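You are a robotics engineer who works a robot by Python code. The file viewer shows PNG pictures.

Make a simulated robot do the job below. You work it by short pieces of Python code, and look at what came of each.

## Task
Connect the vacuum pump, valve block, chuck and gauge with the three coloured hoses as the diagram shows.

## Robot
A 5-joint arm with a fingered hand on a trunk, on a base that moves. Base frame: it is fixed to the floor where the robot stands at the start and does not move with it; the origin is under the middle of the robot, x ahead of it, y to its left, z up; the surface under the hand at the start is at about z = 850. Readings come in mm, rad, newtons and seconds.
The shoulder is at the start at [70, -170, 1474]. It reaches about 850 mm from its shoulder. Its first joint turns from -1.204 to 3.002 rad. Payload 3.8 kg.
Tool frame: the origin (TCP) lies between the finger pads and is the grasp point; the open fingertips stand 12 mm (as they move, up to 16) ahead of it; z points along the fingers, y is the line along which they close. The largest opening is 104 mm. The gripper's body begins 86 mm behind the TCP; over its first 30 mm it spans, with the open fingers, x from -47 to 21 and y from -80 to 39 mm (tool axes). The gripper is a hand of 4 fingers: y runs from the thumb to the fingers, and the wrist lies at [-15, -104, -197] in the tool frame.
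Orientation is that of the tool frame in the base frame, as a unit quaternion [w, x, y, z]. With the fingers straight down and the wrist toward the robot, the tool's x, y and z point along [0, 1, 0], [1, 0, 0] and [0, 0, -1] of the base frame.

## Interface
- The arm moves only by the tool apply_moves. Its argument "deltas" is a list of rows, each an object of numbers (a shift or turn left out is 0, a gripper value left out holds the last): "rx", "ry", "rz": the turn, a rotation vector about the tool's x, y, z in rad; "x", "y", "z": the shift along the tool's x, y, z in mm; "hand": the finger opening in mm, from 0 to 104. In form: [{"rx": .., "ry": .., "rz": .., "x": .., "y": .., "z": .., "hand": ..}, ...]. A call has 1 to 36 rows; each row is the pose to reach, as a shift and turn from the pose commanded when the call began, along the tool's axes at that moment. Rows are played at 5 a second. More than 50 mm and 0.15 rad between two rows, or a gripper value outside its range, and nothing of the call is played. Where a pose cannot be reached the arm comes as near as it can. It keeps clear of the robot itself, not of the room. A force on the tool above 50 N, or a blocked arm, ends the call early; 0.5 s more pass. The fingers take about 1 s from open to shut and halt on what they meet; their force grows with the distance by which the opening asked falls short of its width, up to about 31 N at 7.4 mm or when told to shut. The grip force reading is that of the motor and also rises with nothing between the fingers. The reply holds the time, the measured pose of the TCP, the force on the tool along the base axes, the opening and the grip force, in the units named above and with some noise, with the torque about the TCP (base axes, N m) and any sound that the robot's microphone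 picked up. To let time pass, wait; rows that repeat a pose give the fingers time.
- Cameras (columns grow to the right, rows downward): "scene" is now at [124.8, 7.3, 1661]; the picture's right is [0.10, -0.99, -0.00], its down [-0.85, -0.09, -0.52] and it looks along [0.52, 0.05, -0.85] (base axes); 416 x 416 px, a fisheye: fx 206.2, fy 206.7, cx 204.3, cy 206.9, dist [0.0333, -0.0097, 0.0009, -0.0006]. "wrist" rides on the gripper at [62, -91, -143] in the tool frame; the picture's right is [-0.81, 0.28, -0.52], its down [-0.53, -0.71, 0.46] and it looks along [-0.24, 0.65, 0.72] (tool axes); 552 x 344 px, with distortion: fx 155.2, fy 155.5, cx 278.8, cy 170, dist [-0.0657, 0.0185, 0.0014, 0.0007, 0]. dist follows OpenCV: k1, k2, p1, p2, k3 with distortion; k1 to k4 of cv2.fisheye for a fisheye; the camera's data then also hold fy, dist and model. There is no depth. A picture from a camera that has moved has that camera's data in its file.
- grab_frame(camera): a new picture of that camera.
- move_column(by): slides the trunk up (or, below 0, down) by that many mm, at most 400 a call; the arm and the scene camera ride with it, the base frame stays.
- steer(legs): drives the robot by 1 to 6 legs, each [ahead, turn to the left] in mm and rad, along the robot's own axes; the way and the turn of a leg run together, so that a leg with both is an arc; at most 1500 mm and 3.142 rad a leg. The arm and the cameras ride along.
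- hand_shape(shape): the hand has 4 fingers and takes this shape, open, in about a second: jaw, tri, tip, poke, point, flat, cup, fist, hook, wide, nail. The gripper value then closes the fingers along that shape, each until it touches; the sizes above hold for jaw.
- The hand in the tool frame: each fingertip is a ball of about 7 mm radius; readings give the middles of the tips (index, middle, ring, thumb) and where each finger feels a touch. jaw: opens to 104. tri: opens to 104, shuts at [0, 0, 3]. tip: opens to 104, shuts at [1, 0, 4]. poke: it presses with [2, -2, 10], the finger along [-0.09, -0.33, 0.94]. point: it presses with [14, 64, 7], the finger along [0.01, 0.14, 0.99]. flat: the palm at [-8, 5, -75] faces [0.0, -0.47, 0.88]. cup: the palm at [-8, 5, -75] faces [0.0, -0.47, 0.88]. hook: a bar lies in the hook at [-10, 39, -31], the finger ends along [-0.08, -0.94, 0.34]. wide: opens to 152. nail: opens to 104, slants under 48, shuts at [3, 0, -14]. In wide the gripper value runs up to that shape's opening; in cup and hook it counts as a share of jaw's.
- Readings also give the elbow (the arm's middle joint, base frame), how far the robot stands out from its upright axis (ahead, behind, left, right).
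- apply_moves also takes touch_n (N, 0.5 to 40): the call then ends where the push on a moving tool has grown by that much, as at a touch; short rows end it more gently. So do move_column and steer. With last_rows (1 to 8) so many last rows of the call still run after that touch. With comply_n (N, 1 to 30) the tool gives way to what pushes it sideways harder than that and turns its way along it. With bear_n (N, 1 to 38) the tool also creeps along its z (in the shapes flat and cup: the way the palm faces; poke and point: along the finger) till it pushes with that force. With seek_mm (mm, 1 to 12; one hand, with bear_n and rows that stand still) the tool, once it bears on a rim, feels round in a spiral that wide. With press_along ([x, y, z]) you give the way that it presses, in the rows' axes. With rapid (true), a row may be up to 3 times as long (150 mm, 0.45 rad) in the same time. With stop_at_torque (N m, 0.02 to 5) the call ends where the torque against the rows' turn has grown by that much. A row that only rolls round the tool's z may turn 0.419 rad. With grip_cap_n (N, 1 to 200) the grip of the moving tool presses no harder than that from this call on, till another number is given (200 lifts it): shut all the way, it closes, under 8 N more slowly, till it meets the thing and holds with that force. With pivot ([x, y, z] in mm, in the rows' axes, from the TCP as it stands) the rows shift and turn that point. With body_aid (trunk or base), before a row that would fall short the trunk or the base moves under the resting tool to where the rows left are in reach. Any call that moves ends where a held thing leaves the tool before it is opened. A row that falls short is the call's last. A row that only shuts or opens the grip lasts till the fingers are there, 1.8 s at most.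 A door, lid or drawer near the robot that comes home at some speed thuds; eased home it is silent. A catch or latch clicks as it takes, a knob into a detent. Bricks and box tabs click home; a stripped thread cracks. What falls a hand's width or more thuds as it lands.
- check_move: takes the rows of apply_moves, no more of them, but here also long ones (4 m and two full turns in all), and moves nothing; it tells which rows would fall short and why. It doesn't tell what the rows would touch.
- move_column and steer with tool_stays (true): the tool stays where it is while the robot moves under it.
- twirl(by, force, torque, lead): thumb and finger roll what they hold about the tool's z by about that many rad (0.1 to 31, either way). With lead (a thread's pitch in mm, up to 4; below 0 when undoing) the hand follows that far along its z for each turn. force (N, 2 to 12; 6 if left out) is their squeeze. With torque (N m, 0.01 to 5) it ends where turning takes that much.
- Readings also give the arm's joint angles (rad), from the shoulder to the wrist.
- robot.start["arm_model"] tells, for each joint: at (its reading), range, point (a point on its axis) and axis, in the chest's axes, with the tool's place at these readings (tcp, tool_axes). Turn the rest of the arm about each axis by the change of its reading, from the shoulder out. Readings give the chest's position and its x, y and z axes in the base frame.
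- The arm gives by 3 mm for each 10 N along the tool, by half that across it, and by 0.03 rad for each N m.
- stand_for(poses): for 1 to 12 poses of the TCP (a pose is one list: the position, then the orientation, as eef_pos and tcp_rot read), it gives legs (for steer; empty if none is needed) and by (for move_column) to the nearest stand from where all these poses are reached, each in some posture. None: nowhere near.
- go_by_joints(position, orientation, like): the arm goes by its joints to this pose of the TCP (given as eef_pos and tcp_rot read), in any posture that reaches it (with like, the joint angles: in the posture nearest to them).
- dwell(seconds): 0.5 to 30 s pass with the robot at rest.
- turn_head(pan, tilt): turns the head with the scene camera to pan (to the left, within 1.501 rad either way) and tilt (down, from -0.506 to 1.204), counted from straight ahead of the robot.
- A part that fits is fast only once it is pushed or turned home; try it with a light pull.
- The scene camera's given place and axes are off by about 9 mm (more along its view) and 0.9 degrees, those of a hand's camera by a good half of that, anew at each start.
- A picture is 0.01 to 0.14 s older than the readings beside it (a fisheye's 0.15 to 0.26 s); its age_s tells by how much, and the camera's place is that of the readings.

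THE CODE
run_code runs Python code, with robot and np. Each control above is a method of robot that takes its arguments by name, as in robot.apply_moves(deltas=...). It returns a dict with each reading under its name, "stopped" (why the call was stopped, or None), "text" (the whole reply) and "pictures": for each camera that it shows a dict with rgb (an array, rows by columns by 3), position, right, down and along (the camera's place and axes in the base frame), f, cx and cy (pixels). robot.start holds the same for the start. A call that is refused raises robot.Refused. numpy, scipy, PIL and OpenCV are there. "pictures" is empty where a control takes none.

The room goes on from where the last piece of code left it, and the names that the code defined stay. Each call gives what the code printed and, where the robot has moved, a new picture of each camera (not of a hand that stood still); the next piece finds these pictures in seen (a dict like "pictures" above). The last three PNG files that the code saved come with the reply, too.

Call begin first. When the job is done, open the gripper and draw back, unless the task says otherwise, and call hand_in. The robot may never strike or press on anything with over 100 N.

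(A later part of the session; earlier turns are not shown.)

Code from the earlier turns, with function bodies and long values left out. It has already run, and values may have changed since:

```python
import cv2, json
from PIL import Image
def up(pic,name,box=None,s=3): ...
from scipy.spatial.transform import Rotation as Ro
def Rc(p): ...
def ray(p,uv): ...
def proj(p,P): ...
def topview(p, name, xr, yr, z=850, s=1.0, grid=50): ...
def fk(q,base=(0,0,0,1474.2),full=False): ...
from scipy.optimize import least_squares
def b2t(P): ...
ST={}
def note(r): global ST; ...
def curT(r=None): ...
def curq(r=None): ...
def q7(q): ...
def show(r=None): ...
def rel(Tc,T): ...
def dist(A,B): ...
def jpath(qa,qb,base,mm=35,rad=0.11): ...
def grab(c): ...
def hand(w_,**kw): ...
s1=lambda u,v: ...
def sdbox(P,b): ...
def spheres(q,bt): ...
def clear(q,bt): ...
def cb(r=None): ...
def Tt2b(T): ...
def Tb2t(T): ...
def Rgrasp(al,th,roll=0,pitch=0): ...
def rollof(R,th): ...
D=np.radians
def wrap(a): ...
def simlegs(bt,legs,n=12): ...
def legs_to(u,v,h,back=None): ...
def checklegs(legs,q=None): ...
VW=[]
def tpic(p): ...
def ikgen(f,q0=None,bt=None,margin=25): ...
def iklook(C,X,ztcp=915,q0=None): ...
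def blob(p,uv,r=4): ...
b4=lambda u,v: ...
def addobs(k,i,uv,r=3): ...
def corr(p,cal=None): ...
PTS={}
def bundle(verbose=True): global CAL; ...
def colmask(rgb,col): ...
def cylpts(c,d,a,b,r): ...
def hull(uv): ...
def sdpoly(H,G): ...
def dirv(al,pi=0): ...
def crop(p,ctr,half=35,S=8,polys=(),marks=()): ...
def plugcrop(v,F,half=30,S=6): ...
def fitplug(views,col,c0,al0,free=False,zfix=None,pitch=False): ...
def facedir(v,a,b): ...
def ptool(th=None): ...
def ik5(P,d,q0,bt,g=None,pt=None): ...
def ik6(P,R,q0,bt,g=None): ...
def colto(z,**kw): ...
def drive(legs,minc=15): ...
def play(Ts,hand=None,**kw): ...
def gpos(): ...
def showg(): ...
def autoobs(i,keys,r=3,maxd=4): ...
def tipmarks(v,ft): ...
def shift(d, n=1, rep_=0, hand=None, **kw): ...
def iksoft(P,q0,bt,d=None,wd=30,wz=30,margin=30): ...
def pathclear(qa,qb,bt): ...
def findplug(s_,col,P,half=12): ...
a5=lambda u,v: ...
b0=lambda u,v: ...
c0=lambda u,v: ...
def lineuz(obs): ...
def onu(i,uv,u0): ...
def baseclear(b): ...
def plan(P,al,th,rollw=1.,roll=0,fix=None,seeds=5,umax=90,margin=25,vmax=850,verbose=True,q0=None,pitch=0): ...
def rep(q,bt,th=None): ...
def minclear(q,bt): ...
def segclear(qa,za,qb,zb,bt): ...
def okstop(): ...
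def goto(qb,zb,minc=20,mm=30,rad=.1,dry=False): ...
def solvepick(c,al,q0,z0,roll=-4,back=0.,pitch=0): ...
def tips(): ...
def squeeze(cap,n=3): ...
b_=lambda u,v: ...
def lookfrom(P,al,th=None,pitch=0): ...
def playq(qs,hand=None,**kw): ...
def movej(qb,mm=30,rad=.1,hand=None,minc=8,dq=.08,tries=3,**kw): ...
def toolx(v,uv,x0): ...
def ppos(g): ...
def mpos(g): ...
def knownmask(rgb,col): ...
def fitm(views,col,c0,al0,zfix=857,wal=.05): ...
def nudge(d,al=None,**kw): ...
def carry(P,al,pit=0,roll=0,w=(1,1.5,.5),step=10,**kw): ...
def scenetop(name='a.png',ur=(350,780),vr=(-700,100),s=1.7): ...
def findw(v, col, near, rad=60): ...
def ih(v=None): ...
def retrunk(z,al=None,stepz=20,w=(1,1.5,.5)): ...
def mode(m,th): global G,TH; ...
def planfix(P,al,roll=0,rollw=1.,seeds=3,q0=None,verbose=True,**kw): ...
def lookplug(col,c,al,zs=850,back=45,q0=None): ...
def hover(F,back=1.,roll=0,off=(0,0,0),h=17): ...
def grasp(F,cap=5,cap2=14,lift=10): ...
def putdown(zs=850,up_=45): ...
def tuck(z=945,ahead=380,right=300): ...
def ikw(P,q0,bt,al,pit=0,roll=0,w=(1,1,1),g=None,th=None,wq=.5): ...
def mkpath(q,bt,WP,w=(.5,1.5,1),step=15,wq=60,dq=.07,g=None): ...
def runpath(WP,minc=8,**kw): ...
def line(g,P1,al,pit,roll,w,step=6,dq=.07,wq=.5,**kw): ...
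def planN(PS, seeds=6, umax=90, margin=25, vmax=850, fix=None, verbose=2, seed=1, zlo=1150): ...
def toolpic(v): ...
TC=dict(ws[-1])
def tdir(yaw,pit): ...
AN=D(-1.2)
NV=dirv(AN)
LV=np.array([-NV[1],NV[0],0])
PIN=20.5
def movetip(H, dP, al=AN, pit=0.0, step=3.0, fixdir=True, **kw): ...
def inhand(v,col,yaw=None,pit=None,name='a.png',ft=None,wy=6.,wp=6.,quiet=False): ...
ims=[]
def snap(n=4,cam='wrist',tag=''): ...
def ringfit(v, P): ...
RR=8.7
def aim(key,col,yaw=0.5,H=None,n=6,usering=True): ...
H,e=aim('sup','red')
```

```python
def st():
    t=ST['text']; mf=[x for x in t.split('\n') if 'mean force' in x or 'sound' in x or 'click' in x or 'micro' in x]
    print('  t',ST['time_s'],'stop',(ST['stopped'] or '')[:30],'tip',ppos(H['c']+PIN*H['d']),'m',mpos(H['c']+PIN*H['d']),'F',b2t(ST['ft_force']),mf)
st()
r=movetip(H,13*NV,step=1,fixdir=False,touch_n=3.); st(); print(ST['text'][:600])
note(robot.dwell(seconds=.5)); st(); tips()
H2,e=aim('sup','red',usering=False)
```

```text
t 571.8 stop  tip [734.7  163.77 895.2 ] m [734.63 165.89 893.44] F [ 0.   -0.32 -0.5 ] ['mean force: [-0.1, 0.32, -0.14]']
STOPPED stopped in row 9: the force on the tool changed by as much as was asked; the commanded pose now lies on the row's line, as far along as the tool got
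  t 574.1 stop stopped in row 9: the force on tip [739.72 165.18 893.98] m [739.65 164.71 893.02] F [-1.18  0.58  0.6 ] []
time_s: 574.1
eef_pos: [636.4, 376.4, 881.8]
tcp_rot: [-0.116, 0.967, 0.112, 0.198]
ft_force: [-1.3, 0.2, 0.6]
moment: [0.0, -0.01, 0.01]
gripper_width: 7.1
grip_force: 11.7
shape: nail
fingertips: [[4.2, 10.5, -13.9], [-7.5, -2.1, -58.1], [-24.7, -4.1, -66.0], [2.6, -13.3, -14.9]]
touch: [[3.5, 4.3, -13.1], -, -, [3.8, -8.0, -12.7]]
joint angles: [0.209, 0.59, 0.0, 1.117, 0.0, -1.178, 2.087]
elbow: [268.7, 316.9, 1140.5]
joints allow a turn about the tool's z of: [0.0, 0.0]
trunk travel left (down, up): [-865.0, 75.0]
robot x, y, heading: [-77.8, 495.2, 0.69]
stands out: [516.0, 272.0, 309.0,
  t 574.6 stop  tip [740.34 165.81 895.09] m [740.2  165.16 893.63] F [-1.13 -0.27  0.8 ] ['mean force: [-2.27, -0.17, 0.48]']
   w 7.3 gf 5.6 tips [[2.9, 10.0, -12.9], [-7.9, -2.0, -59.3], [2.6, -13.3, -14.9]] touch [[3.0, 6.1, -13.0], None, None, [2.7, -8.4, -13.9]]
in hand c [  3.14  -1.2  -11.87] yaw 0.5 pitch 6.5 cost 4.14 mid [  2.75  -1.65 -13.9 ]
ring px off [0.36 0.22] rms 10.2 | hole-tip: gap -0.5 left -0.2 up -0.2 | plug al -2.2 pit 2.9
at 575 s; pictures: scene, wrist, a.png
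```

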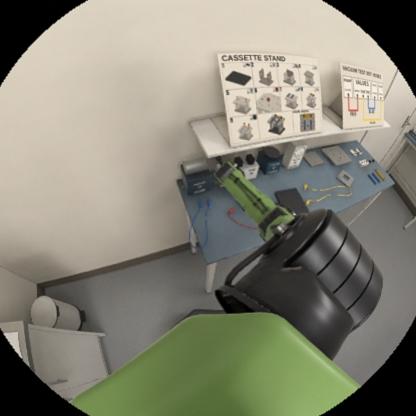

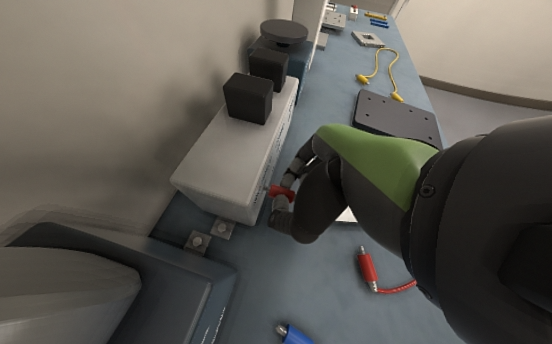

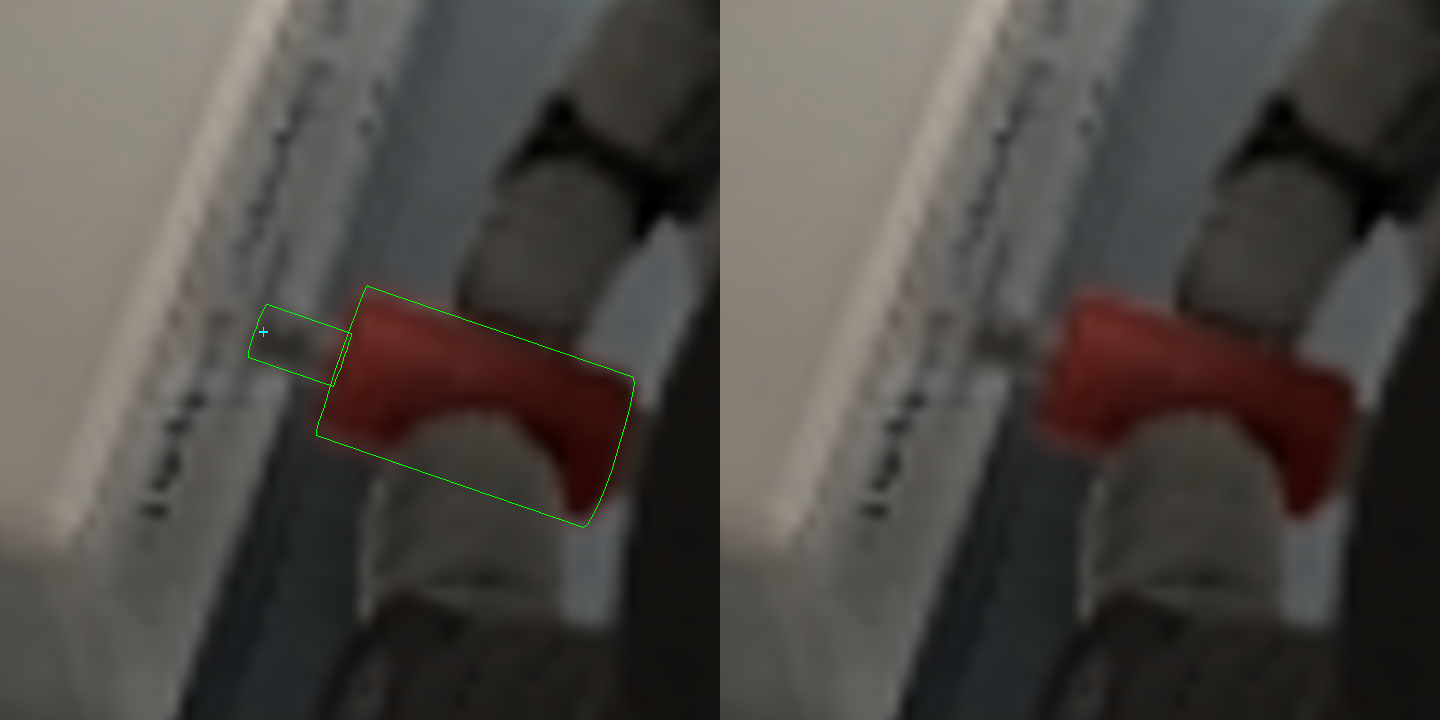

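```python
r=movetip(H,-3.5*NV,step=2,fixdir=False); okstop(); squeeze(30,3); st()
H,e=aim('sup','red',usering=False)
```

```text
w 6.4 gf 13.1 tips [[2.9, 8.1, -13.1], [-8.4, -2.2, -58.6], [4.2, -12.4, -14.8]] touch [[2.9, 5.4, -13.1], None, None, [2.3, -8.2, -13.9]]
  t 576.2 stop  tip [738.16 164.22 892.28] m [737.56 165.21 893.93] F [ 0.41 -0.03  0.  ] ['mean force: [0.23, 0.0, -0.13]']
in hand c [  3.63  -1.69 -11.78] yaw 0.5 pitch 4.3 cost 4.30 mid [  3.55  -2.15 -13.95]
ring px off [0.72 1.57] rms 9.3 | hole-tip: gap 3.0 left -0.9 up 1.8 | plug al -1.8 pit 0.8
at 576 s; pictures: scene, wrist, a.png
```

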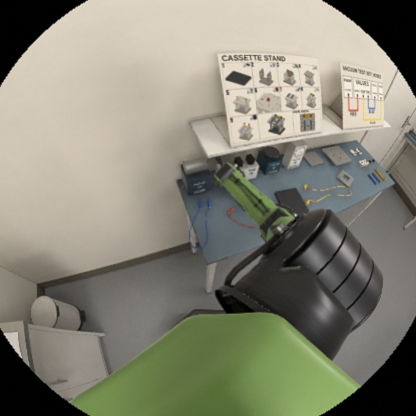

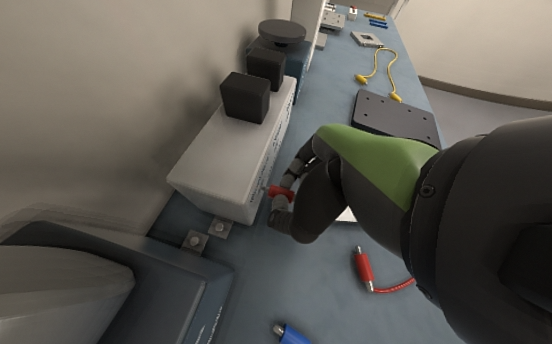

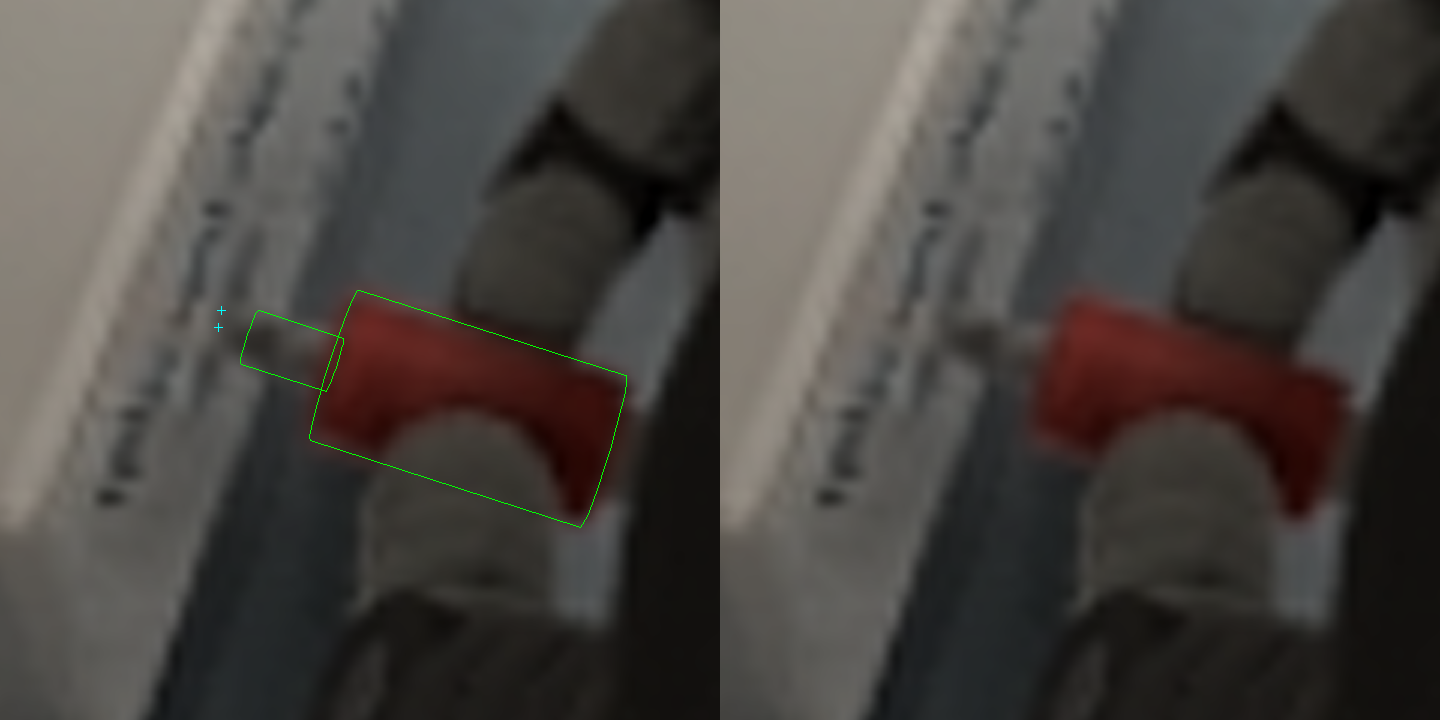

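```python
r=movetip(H,2*NV-.4*LV+[0,0,.9],step=1.5,fixdir=False); okstop()
def toolvec(d): return [float(x) for x in fk(curq(),cb())[:3,:3].T@np.array(d,float)]
r=note(robot.apply_moves(deltas=[{'hand':0.}]*10,bear_n=10,seek_mm=4,press_along=toolvec(NV))); print(r['text']); st()
H2,e=aim('sup','red',usering=False)
```

```text
time_s: 594.4
eef_pos: [642.2, 375.8, 884.5]
tcp_rot: [-0.119, 0.964, 0.12, 0.204]
ft_force: [-6.4, 0.5, -0.3]
mean force: [-5.44, -0.38, -1.09]
moment: [0.01, -0.12, 0.04]
gripper_width: 4.7
grip_force: 30.2
shape: nail
fingertips: [[4.4, 9.0, -12.8], [-7.9, -1.7, -58.4], [-25.2, -3.9, -65.1], [2.1, -12.8, -14.7]]
touch: [[4.0, 5.3, -10.0], -, -, [4.1, -8.9, -11.3]]
joint angles: [0.215, 0.593, 0.0, 1.105, 0.0, -1.147, 2.079]
elbow: [273.7, 316.7, 1142.8]
out of reach, approached as far as the arm can: row 10 (row 10: the arm can't take that pose from this posture; short by 0.0 mm and 0.0 rad)
joints allow a turn about the tool's z of: [0.0, 0.0]
the tool went since the first touch: [3.1, -0.5, 1.3]
trunk travel left (down, up): [-865.0, 75.0]
robot x, y, heading: [-77.9, 495.2, 0.69]
stands out: [516.0, 272.0, 309.0, 601.0]
chest position: [-80.7, 493.0, 1413.1]
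chest axes: [[0.7716, 0.6361, 0.0009], [-0.6361, 0.7716, -0.0005], [-0.001, -0.0002, 1.0]]
head pan, tilt: [-0.752, 1.0]
  t 594.4 stop  tip [744.47 163.21 897.42] m [744.12 163.98 896.39] F [-5.95  2.41 -0.3 ] ['mean force: [-5.44, -0.38, -1.09]']
in hand c [  1.44  -1.43 -11.2 ] yaw 0.5 pitch 0.2 cost 5.31 mid [  3.25  -1.9  -13.75]
ring px off [ 0.23 -0.34] rms 13.1 | hole-tip: gap -4.1 left 1.5 up 1.2 | plug al -0.2 pit -2.3
at 594 s; pictures: scene, wrist, a.png
```

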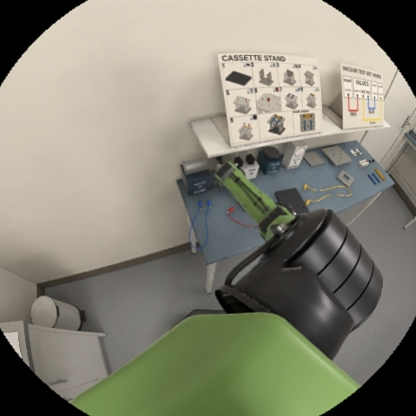

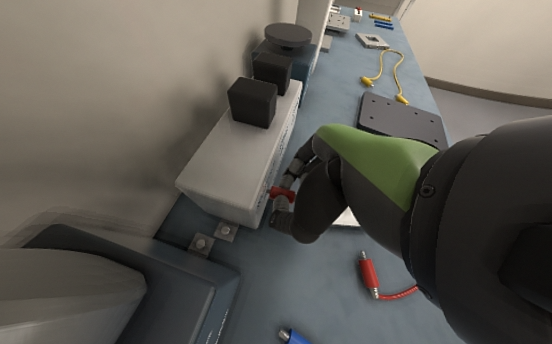

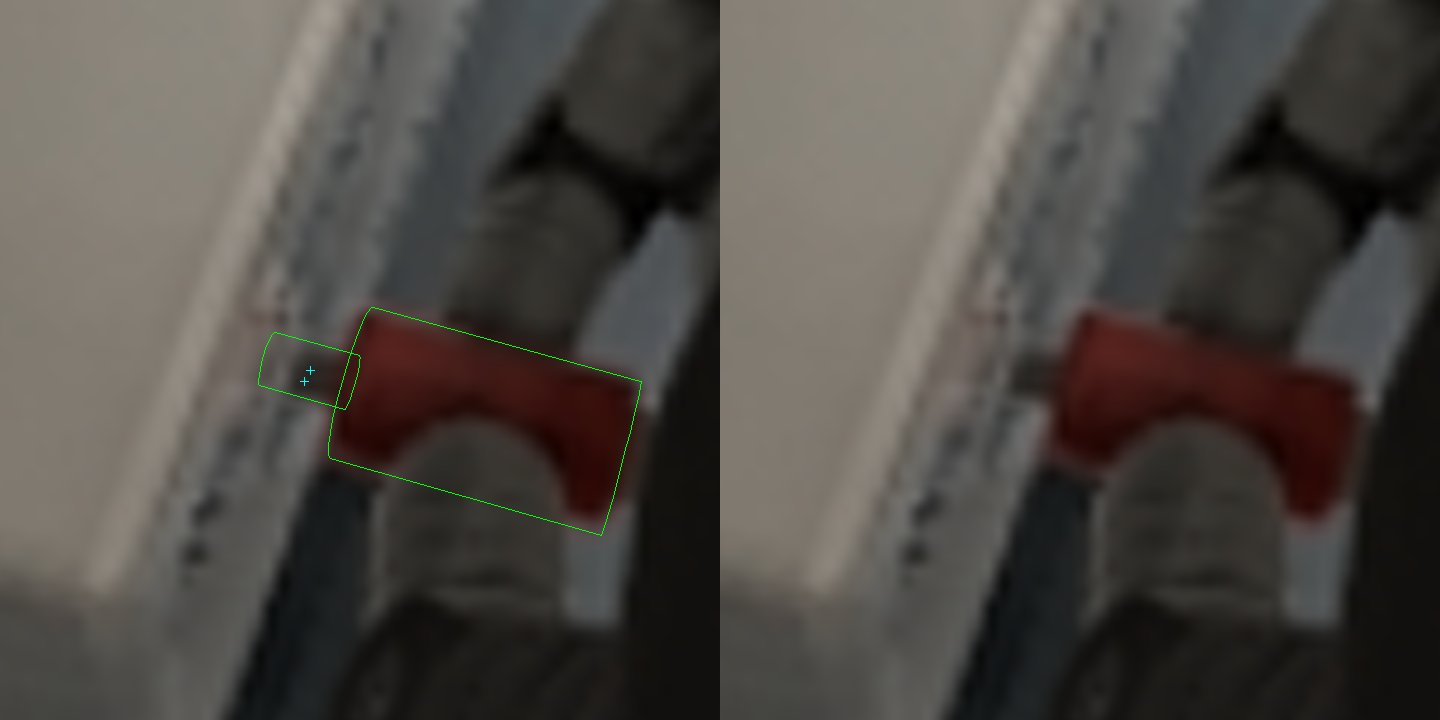

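```python
def mf(s=.5):
    r=note(robot.dwell(seconds=s)); 
    l=[x for x in r['text'].split('\n') if 'mean force' in x][0]; f=b2t(eval(l.split(':')[1])); return np.array([f@NV,f@LV,f[2]])
def snd(r):
    known=('time_s','eef_pos','tcp_rot','ft_force','mean force','moment','gripper_width','grip_force','shape','fingertips','touch:','joint angles','elbow','joints allow','trunk travel','robot x','stands out','chest','head pan')
    return [x for x in r['text'].split('\n') if not x.startswith(known)]
print(list(ST.keys()))
print(mf())
r=movetip(H,1.*LV+1.5*NV,step=.7,fixdir=False); print(snd(r),mf()); st()
r=movetip(H,2*NV,step=.7,fixdir=False,touch_n=8.); print(snd(r),mf()); st(); tips()
H2,e=aim('sup','red',usering=False)
```

```text
['stopped', 'text', 'time_s', 'eef_pos', 'tcp_rot', 'ft_force', 'mean force', 'moment', 'gripper_width', 'grip_force', 'shape', 'fingertips', 'touch', 'joint angles', 'elbow', 'out of reach, approached as far as the arm can', "joints allow a turn about the tool's z of", 'the tool went since the first touch', 'trunk travel left (down, up)', 'robot x, y, heading', 'stands out', 'chest position', 'chest axes', 'head pan, tilt', 'pictures']
[-6.9   1.79 -0.34]
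[] [-9.27  0.65  0.16]
  t 596.0 stop  tip [744.66 163.45 897.03] m [744.02 163.74 895.77] F [-8.3   0.64 -0.2 ] ['mean force: [-9.08, -1.99, 0.16]']
[] [-9.09  0.96  0.24]
  t 597.4 stop  tip [746.82 164.65 895.93] m [745.61 164.9  894.24] F [-8.64  0.22  0.5 ] ['mean force: [-8.99, -1.65, 0.24]']
   w 4.8 gf 30.0 tips [[4.4, 9.0, -12.8], [-7.9, -1.7, -58.4], [2.1, -12.8, -14.7]] touch [[4.4, 4.8, -10.5], None, None, [3.9, -8.8, -10.5]]
in hand c [  1.44  -1.45 -11.49] yaw 0.5 pitch 1.8 cost 9.89 mid [  3.25  -1.9  -13.75]
ring px off [ 2.36 -0.5 ] rms 10.7 | hole-tip: gap -4.9 left 1.5 up 0.7 | plug al -0.5 pit -0.7
at 597 s; pictures: scene, wrist, a.png
```

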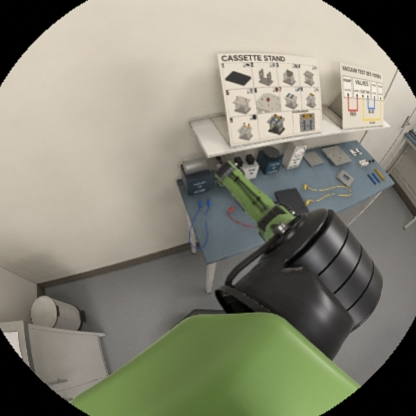

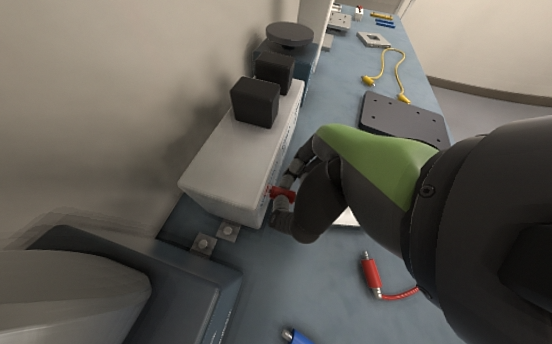

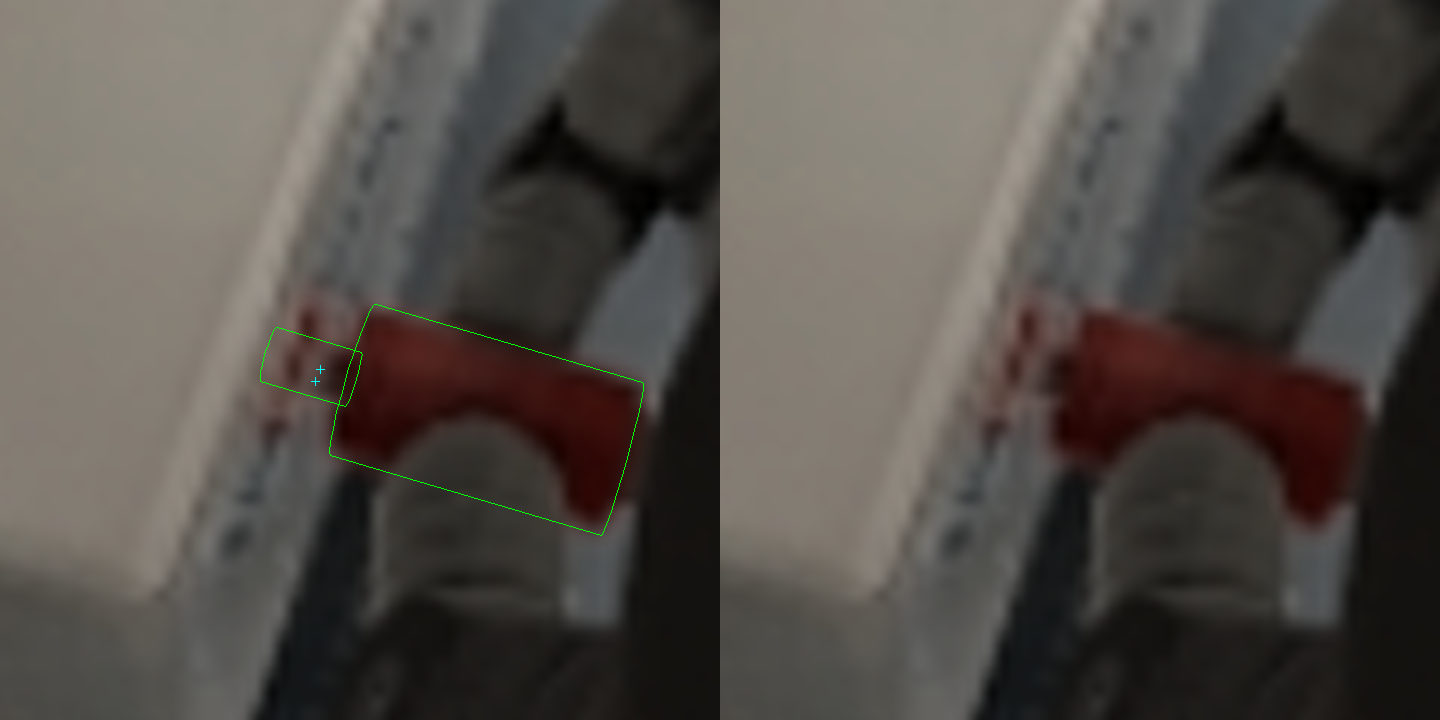

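```python
for k in range(4):
    r=movetip(H,1.5*NV,step=.5,fixdir=False,touch_n=7.); s_=snd(r); f=mf(); print(s_,snd(ST),f); st()
    if r['stopped'] or f[0]<-14: break
tips(); H2,e=aim('sup','red',usering=False)
```

```text
[] [] [-9.84  1.1  -0.98]
  t 598.9 stop  tip [748.4  164.25 896.5 ] m [747.41 164.61 894.97] F [-8.88  1.77 -0.6 ] ['mean force: [-9.75, -1.72, -0.98]']
[] [] [-12.34   2.3   -0.91]
  t 600.4 stop  tip [748.49 164.21 896.3 ] m [746.54 165.   893.46] F [-12.11   2.16  -0.6 ] ['mean force: [-12.49, -1.28, -0.91]']
[] [] [-14.41   1.95  -1.4 ]
  t 601.7 stop  tip [748.61 164.28 896.27] m [747.88 164.58 895.53] F [-13.21   1.67  -1.3 ] ['mean force: [-14.37, -2.2, -1.4]']
   w 5.4 gf 30.0 tips [[4.4, 9.0, -12.8], [-7.9, -1.7, -58.4], [2.9, -13.1, -14.9]] touch [[5.8, 4.2, -10.9], None, None, [4.0, -9.1, -12.3]]
in hand c [  1.73  -1.62 -11.54] yaw 0.5 pitch 2.5 cost 9.68 mid [  3.65  -2.05 -13.85]
ring px off [0.64 1.28] rms 17.1 | hole-tip: gap -7.8 left 0.6 up 1.3 | plug al -0.6 pit -0.4
at 602 s; pictures: scene, wrist, a.png
```

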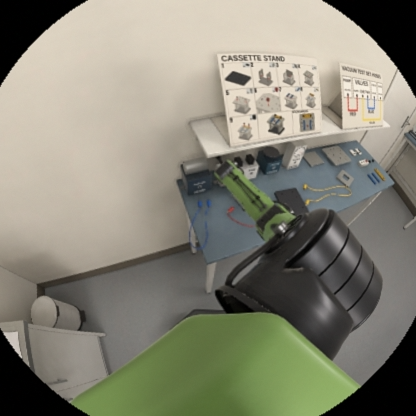

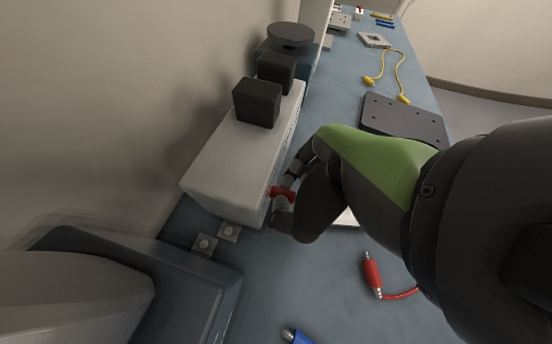

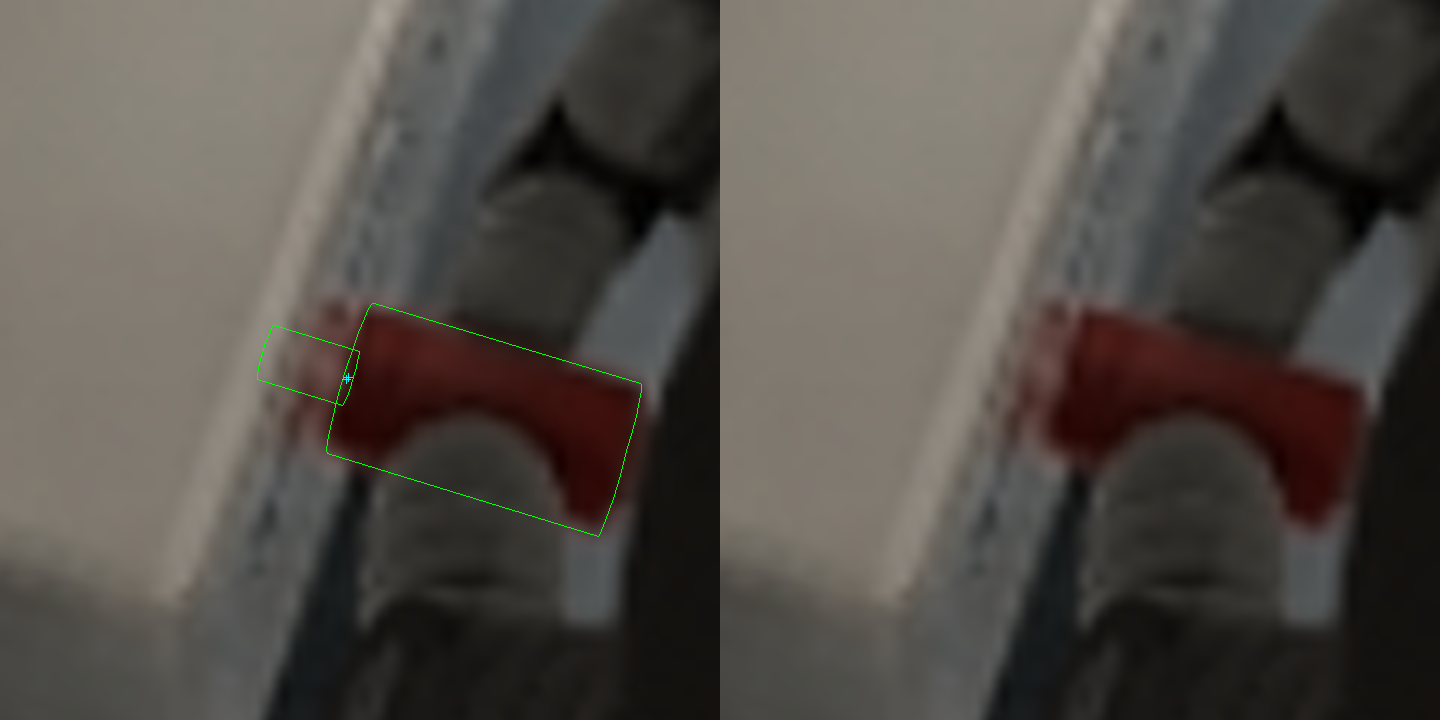

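```python
def depth(key,col):
    v=snap(n=6,tag='depth'); p=corr(v); Hh=inhand(v,col,yaw=.5,name=None,quiet=True); Rt=Rc(p)@Rc(TC).T; c=p['position']+Rt@(Hh['c']-TC['position']); d=(c-PTS[key])@NV+12.5
    print('   body front beyond panel %.1f'%d,'c in hand',Hh['c']); return v
for k in range(4):
    r=movetip(H,1.5*NV+.2*LV,step=.5,fixdir=False,touch_n=7.); s_=snd(r); f=mf(); print(s_,snd(ST),f); st(); depth('sup','red')
    if r['stopped'] or f[0]<-19: break
tips(); H2,e=aim('sup','red',usering=False)
```

```text
[] [] [-16.92   1.8    0.23]
  t 603.2 stop  tip [749.05 164.3  896.11] m [746.28 164.13 892.93] F [-16.63   2.13  -0.1 ] ['mean force: [-16.74, -3.05, 0.23]']
   body front beyond panel -0.1 c in hand [  1.52  -1.63 -11.81]
[] [] [-18.33   2.79   0.54]
  t 604.7 stop  tip [750.87 164.7  896.41] m [747.79 164.55 893.37] F [-17.65   2.56   1.  ] ['mean force: [-18.37, -2.5, 0.54]']
   body front beyond panel -0.8 c in hand [  0.62  -1.54 -12.51]
[] [] [-20.7    2.63   1.17]
  t 606.3 stop  tip [751.4  164.74 896.61] m [748.89 164.05 894.74] F [-20.18   2.52   2.1 ] ['mean force: [-20.6, -3.32, 1.17]']
   body front beyond panel -0.3 c in hand [ -0.05  -1.27 -12.35]
   w 5.1 gf 29.8 tips [[2.7, 9.3, -13.3], [-7.9, -1.7, -58.4], [0.8, -12.8, -15.3]] touch [[3.5, 4.3, -9.7], None, None, [2.3, -8.1, -12.0]]
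in hand c [ -0.06  -1.27 -12.35] yaw 0.5 pitch 0.8 cost 6.76 mid [  1.75  -1.75 -14.3 ]
ring px off [0.75 1.2 ] rms 15.6 | hole-tip: gap -7.7 left -0.2 up 1.1 | plug al -0.6 pit -1.9
at 606 s; pictures: scene, wrist, a.png
```

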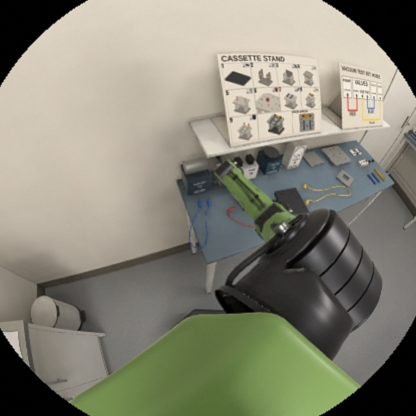

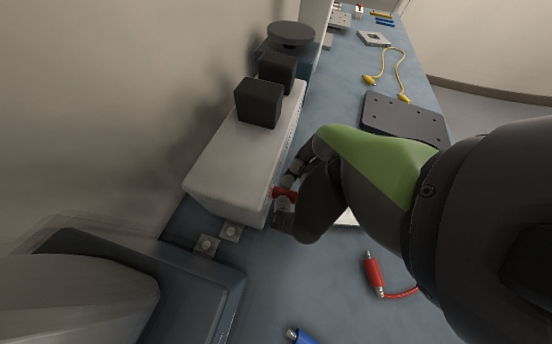

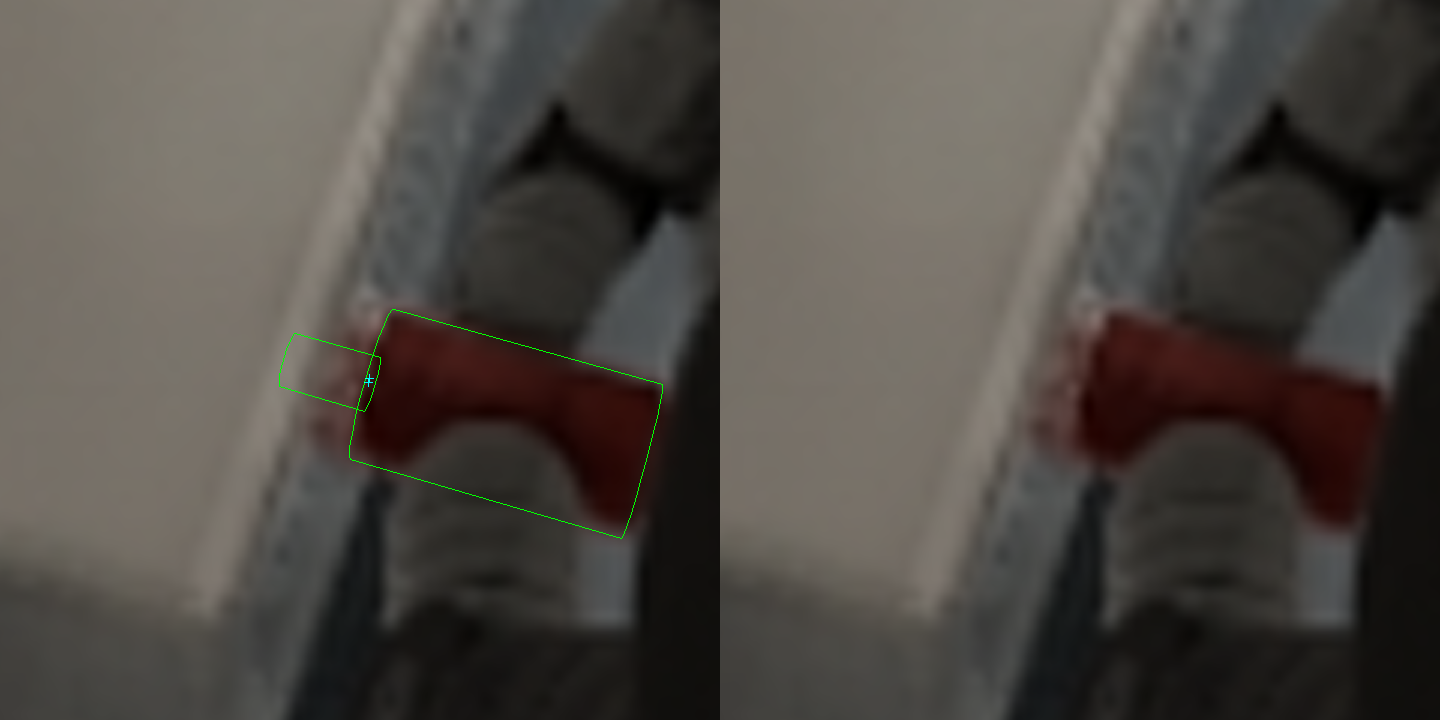

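```python
f=mf()
for k in range(14):
    stp=2.5 if f[0]<-8 else 1.2
    r=movetip(H,-stp*NV+np.clip(f[1]*.15,-.4,.4)*LV,step=1.3,fixdir=False); f=mf(); print(f)
    if f[0]>2.2: break
depth('sup','red'); H2,e=aim('sup','red',usering=False)
```

```text
[-15.92   0.7    2.24]
[-11.35   0.28  -0.23]
[-7.24  0.76  0.77]
[-5.05 -1.01 -1.07]
[-3.08 -0.52 -1.43]
[-1.18 -1.91 -1.09]
[ 1.43 -1.96  0.01]
[ 3.75 -1.28 -0.06]
   body front beyond panel -0.6 c in hand [  1.67  -0.96 -11.45]
in hand c [  1.67  -0.95 -11.44] yaw 0.5 pitch 5.6 cost 8.37 mid [  2.7   -1.4  -13.35]
ring px off [1.12 0.72] rms 12.7 | hole-tip: gap -7.4 left 0.4 up -0.3 | plug al -1.3 pit 3.1
at 615 s; pictures: scene, wrist, a.png
```

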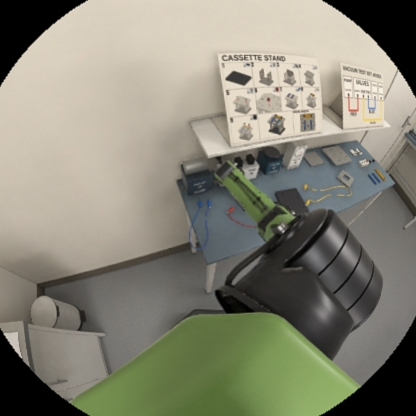

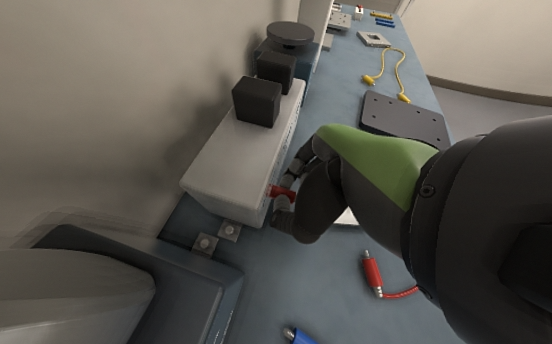

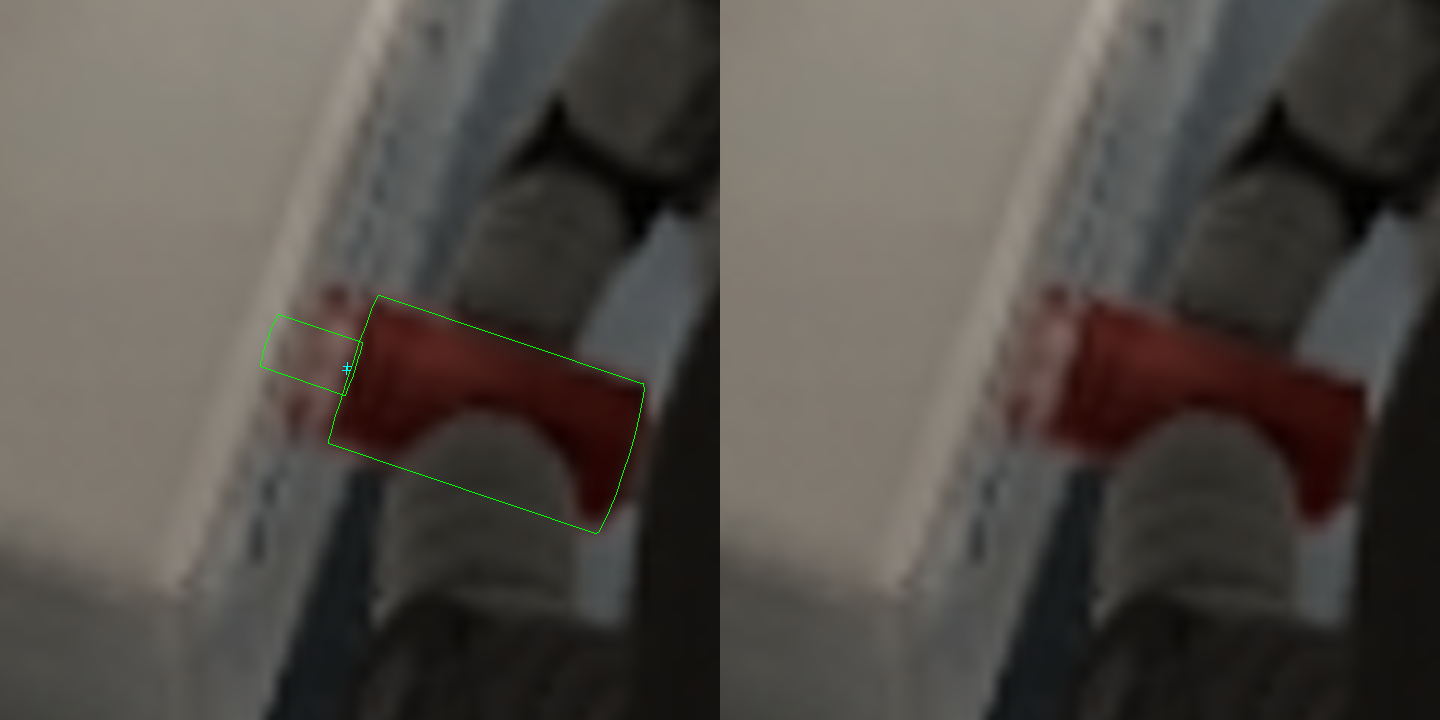

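```python
def pushto(N,maxd=16):
    f=mf(); d=0
    while f[0]>-N and d<maxd:
        stp=float(np.clip((f[0]+N)*.45,1.,3.)); r=movetip(H,stp*NV+np.clip(f[1]*.15,-.4,.4)*LV+[0,0,np.clip(f[2]*.15,-.4,.4)],step=.8,fixdir=False,touch_n=10.); s_=snd(r); f=mf(); d+=stp; print('   push',round(d,1),f,s_)
    return f
def unload():
    f=mf()
    for k in range(10):
        if f[0]>-2.5: break
        stp=float(np.clip(-f[0]*.45,1.,4.)); r=movetip(H,-stp*NV+np.clip(f[1]*.15,-.4,.4)*LV+[0,0,np.clip(f[2]*.15,-.4,.4)],step=1.5,fixdir=False); f=mf(); print('   unload',f)
pushto(14); depth('sup','red'); unload()
hand(28); tips(); print(mf())
r=movetip(H,-4*NV+[0,0,14],step=4,fixdir=False,touch_n=3.); okstop()
r=movetip(H,-30*NV+[0,0,16],step=6,fixdir=False,touch_n=3.); okstop(); note(robot.dwell(seconds=1.))
v=snap(n=5,tag='sup done'); p=corr(v); P=PTS['sup']
Image.fromarray(np.hstack([crop(p,proj(p,P-15*NV),35,9,[hull(proj(p,cylpts(P,NV,-25,0,7)))]),crop(p,proj(p,P-15*NV),35,9)])).save('a.png')
```

```text
push 3.0 [-1.1  -0.51 -0.29] []
   push 6.0 [-5.87  0.66  1.03] []
   push 9.0 [-9.77  1.45  0.19] []
   push 10.9 [-12.66   0.77   1.4 ] []
   push 11.9 [-13.15   0.48   0.26] []
   push 12.9 [-14.92   1.93   0.33] []
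   body front beyond panel -0.8 c in hand [ -0.43  -1.44 -13.39]
   unload [-9.35  0.17 -0.2 ]
   unload [-2.61 -0.04 -0.73]
   unload [-1.6   1.27 -2.45]
   w 28.9 gf 0.0 tips [[1.8, 21.1, -14.6], [-8.1, -3.5, -48.1], [2.1, -22.8, -15.5]] touch None
[-0.2   0.05 -0.32]
at 635 s; pictures: scene, wrist, a.png
```

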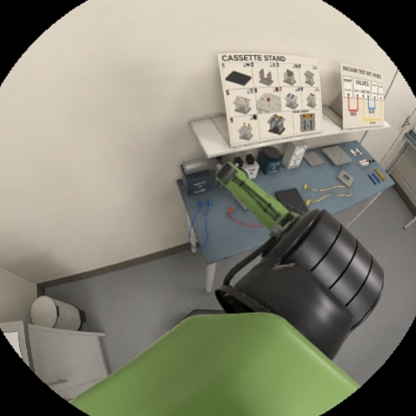

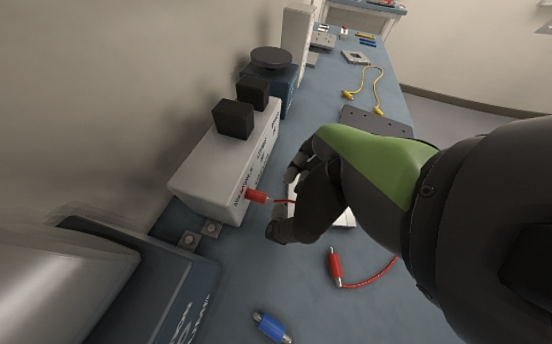

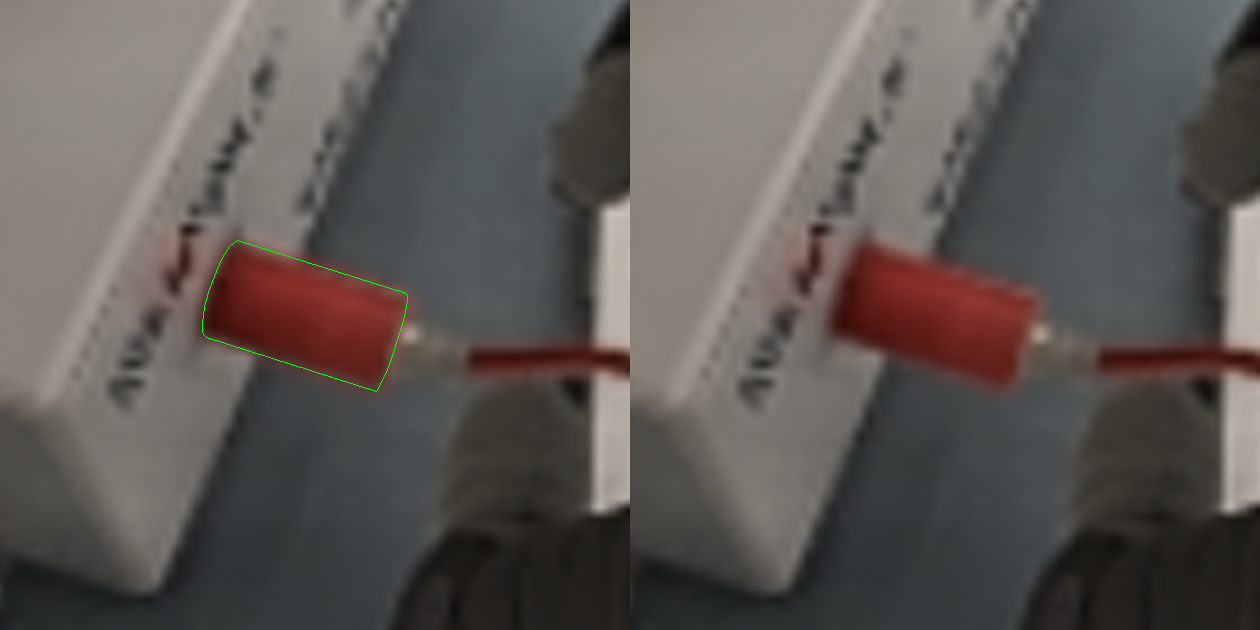

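```python
bt=cb(); q=ikw([620,250,955],curq(),bt,10,0,5,w=(.5,.5,.2)); rep(q,bt); assert movej(q); okstop(); note(robot.dwell(seconds=.5))
v=snap(n=4); up(v,'b.png',s=2); topview(corr(v),'c.png',(420,760),(0,420),855,2.3,50)
print(findw(v,'blue',np.array([675,300,857.]),70))
TW=np.array([738.,43.5,895.]); CH=np.array([735.,-86,894.5])
for al in (-17,0,15):
    print('al',al); R=planN([(np.array([665,270,859.]),D(al),1.),(TW-[45,0,0],AN,.1),(TW-[13,0,0],AN,.1)],seeds=3,verbose=1,umax=80)
```

```text
q [-0.18  0.62  1.85 -1.43  2.17] z 1412 G [620. 250. 955.] al,pit,roll [10.27 -0.32 10.34] {'shelf': 30}
[(array([671.39, 284.1 , 857.  ]), np.float64(165.1351755679378), 239.0), (array([680.28, 321.79, 857.  ]), np.float64(165.7591929521409), 254.25)]
al -17
c9.9 base 194 689 17.6
  q [-0.32  0.8   1.74 -1.55  2.55] z 1321 G [665.01 269.98 859.02] al,pit,roll [-17.    -0.02   0.14] {'table': 5, 'inst': 54, 'pump': 48, 'motor': 38}
  q [-0.28  1.    0.97 -0.69  2.32] z 1366 G [692.97  43.6  894.96] al,pit,roll [ -1.2    0.   -11.01] {'table': 35, 'inst': 35, 'lever': 52}
  q [-0.04  0.93  0.76 -0.6   2.13] z 1376 G [724.95  43.61 894.97] al,pit,roll [-1.2   0.   -9.36] {'table': 36, 'shelf': 54, 'inst': 3, 'lever': 20, 'disc': 47}
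al 0
c8.7 base 162 680 13.2
  q [-0.25  0.82  1.8  -1.4   2.24] z 1290 G [665.   269.96 859.06] al,pit,roll [ 0.01 -0.01  0.16] {'table': 5}
  q [-0.06  0.96  1.02 -0.8   2.09] z 1336 G [692.99  43.53 895.04] al,pit,roll [ -1.2    0.   -11.18] {'table': 35, 'inst': 35, 'lever': 52}
  q [ 0.16  0.89  0.8  -0.72  1.92] z 1344 G [724.97  43.53 895.06] al,pit,roll [-1.2   0.   -8.62] {'table': 37, 'inst': 3, 'lever': 20, 'disc': 47}
al 15
c5.3 base 215 726 -11.8
  q [ 0.05  0.46  1.78 -1.18  1.4 ] z 1271 G [665.01 269.96 859.  ] al,pit,roll [15.01  0.    0.09] {'table': 5, 'inst': 55, 'pump': 56}
  q [ 0.46  0.65  1.09 -0.94  1.42] z 1268 G [693.    43.53 895.  ] al,pit,roll [-1.2  -0.   -6.59] {'table': 38, 'inst': 35, 'lever': 52}
  q [ 0.61  0.6   0.93 -0.91  1.35] z 1262 G [724.99  43.52 895.  ] al,pit,roll [-1.2   0.   -3.61] {'table': 40, 'shelf': 55, 'inst': 3, 'lever': 20, 'disc': 44}
at 638 s; pictures: scene, wrist, b.png, c.png
```

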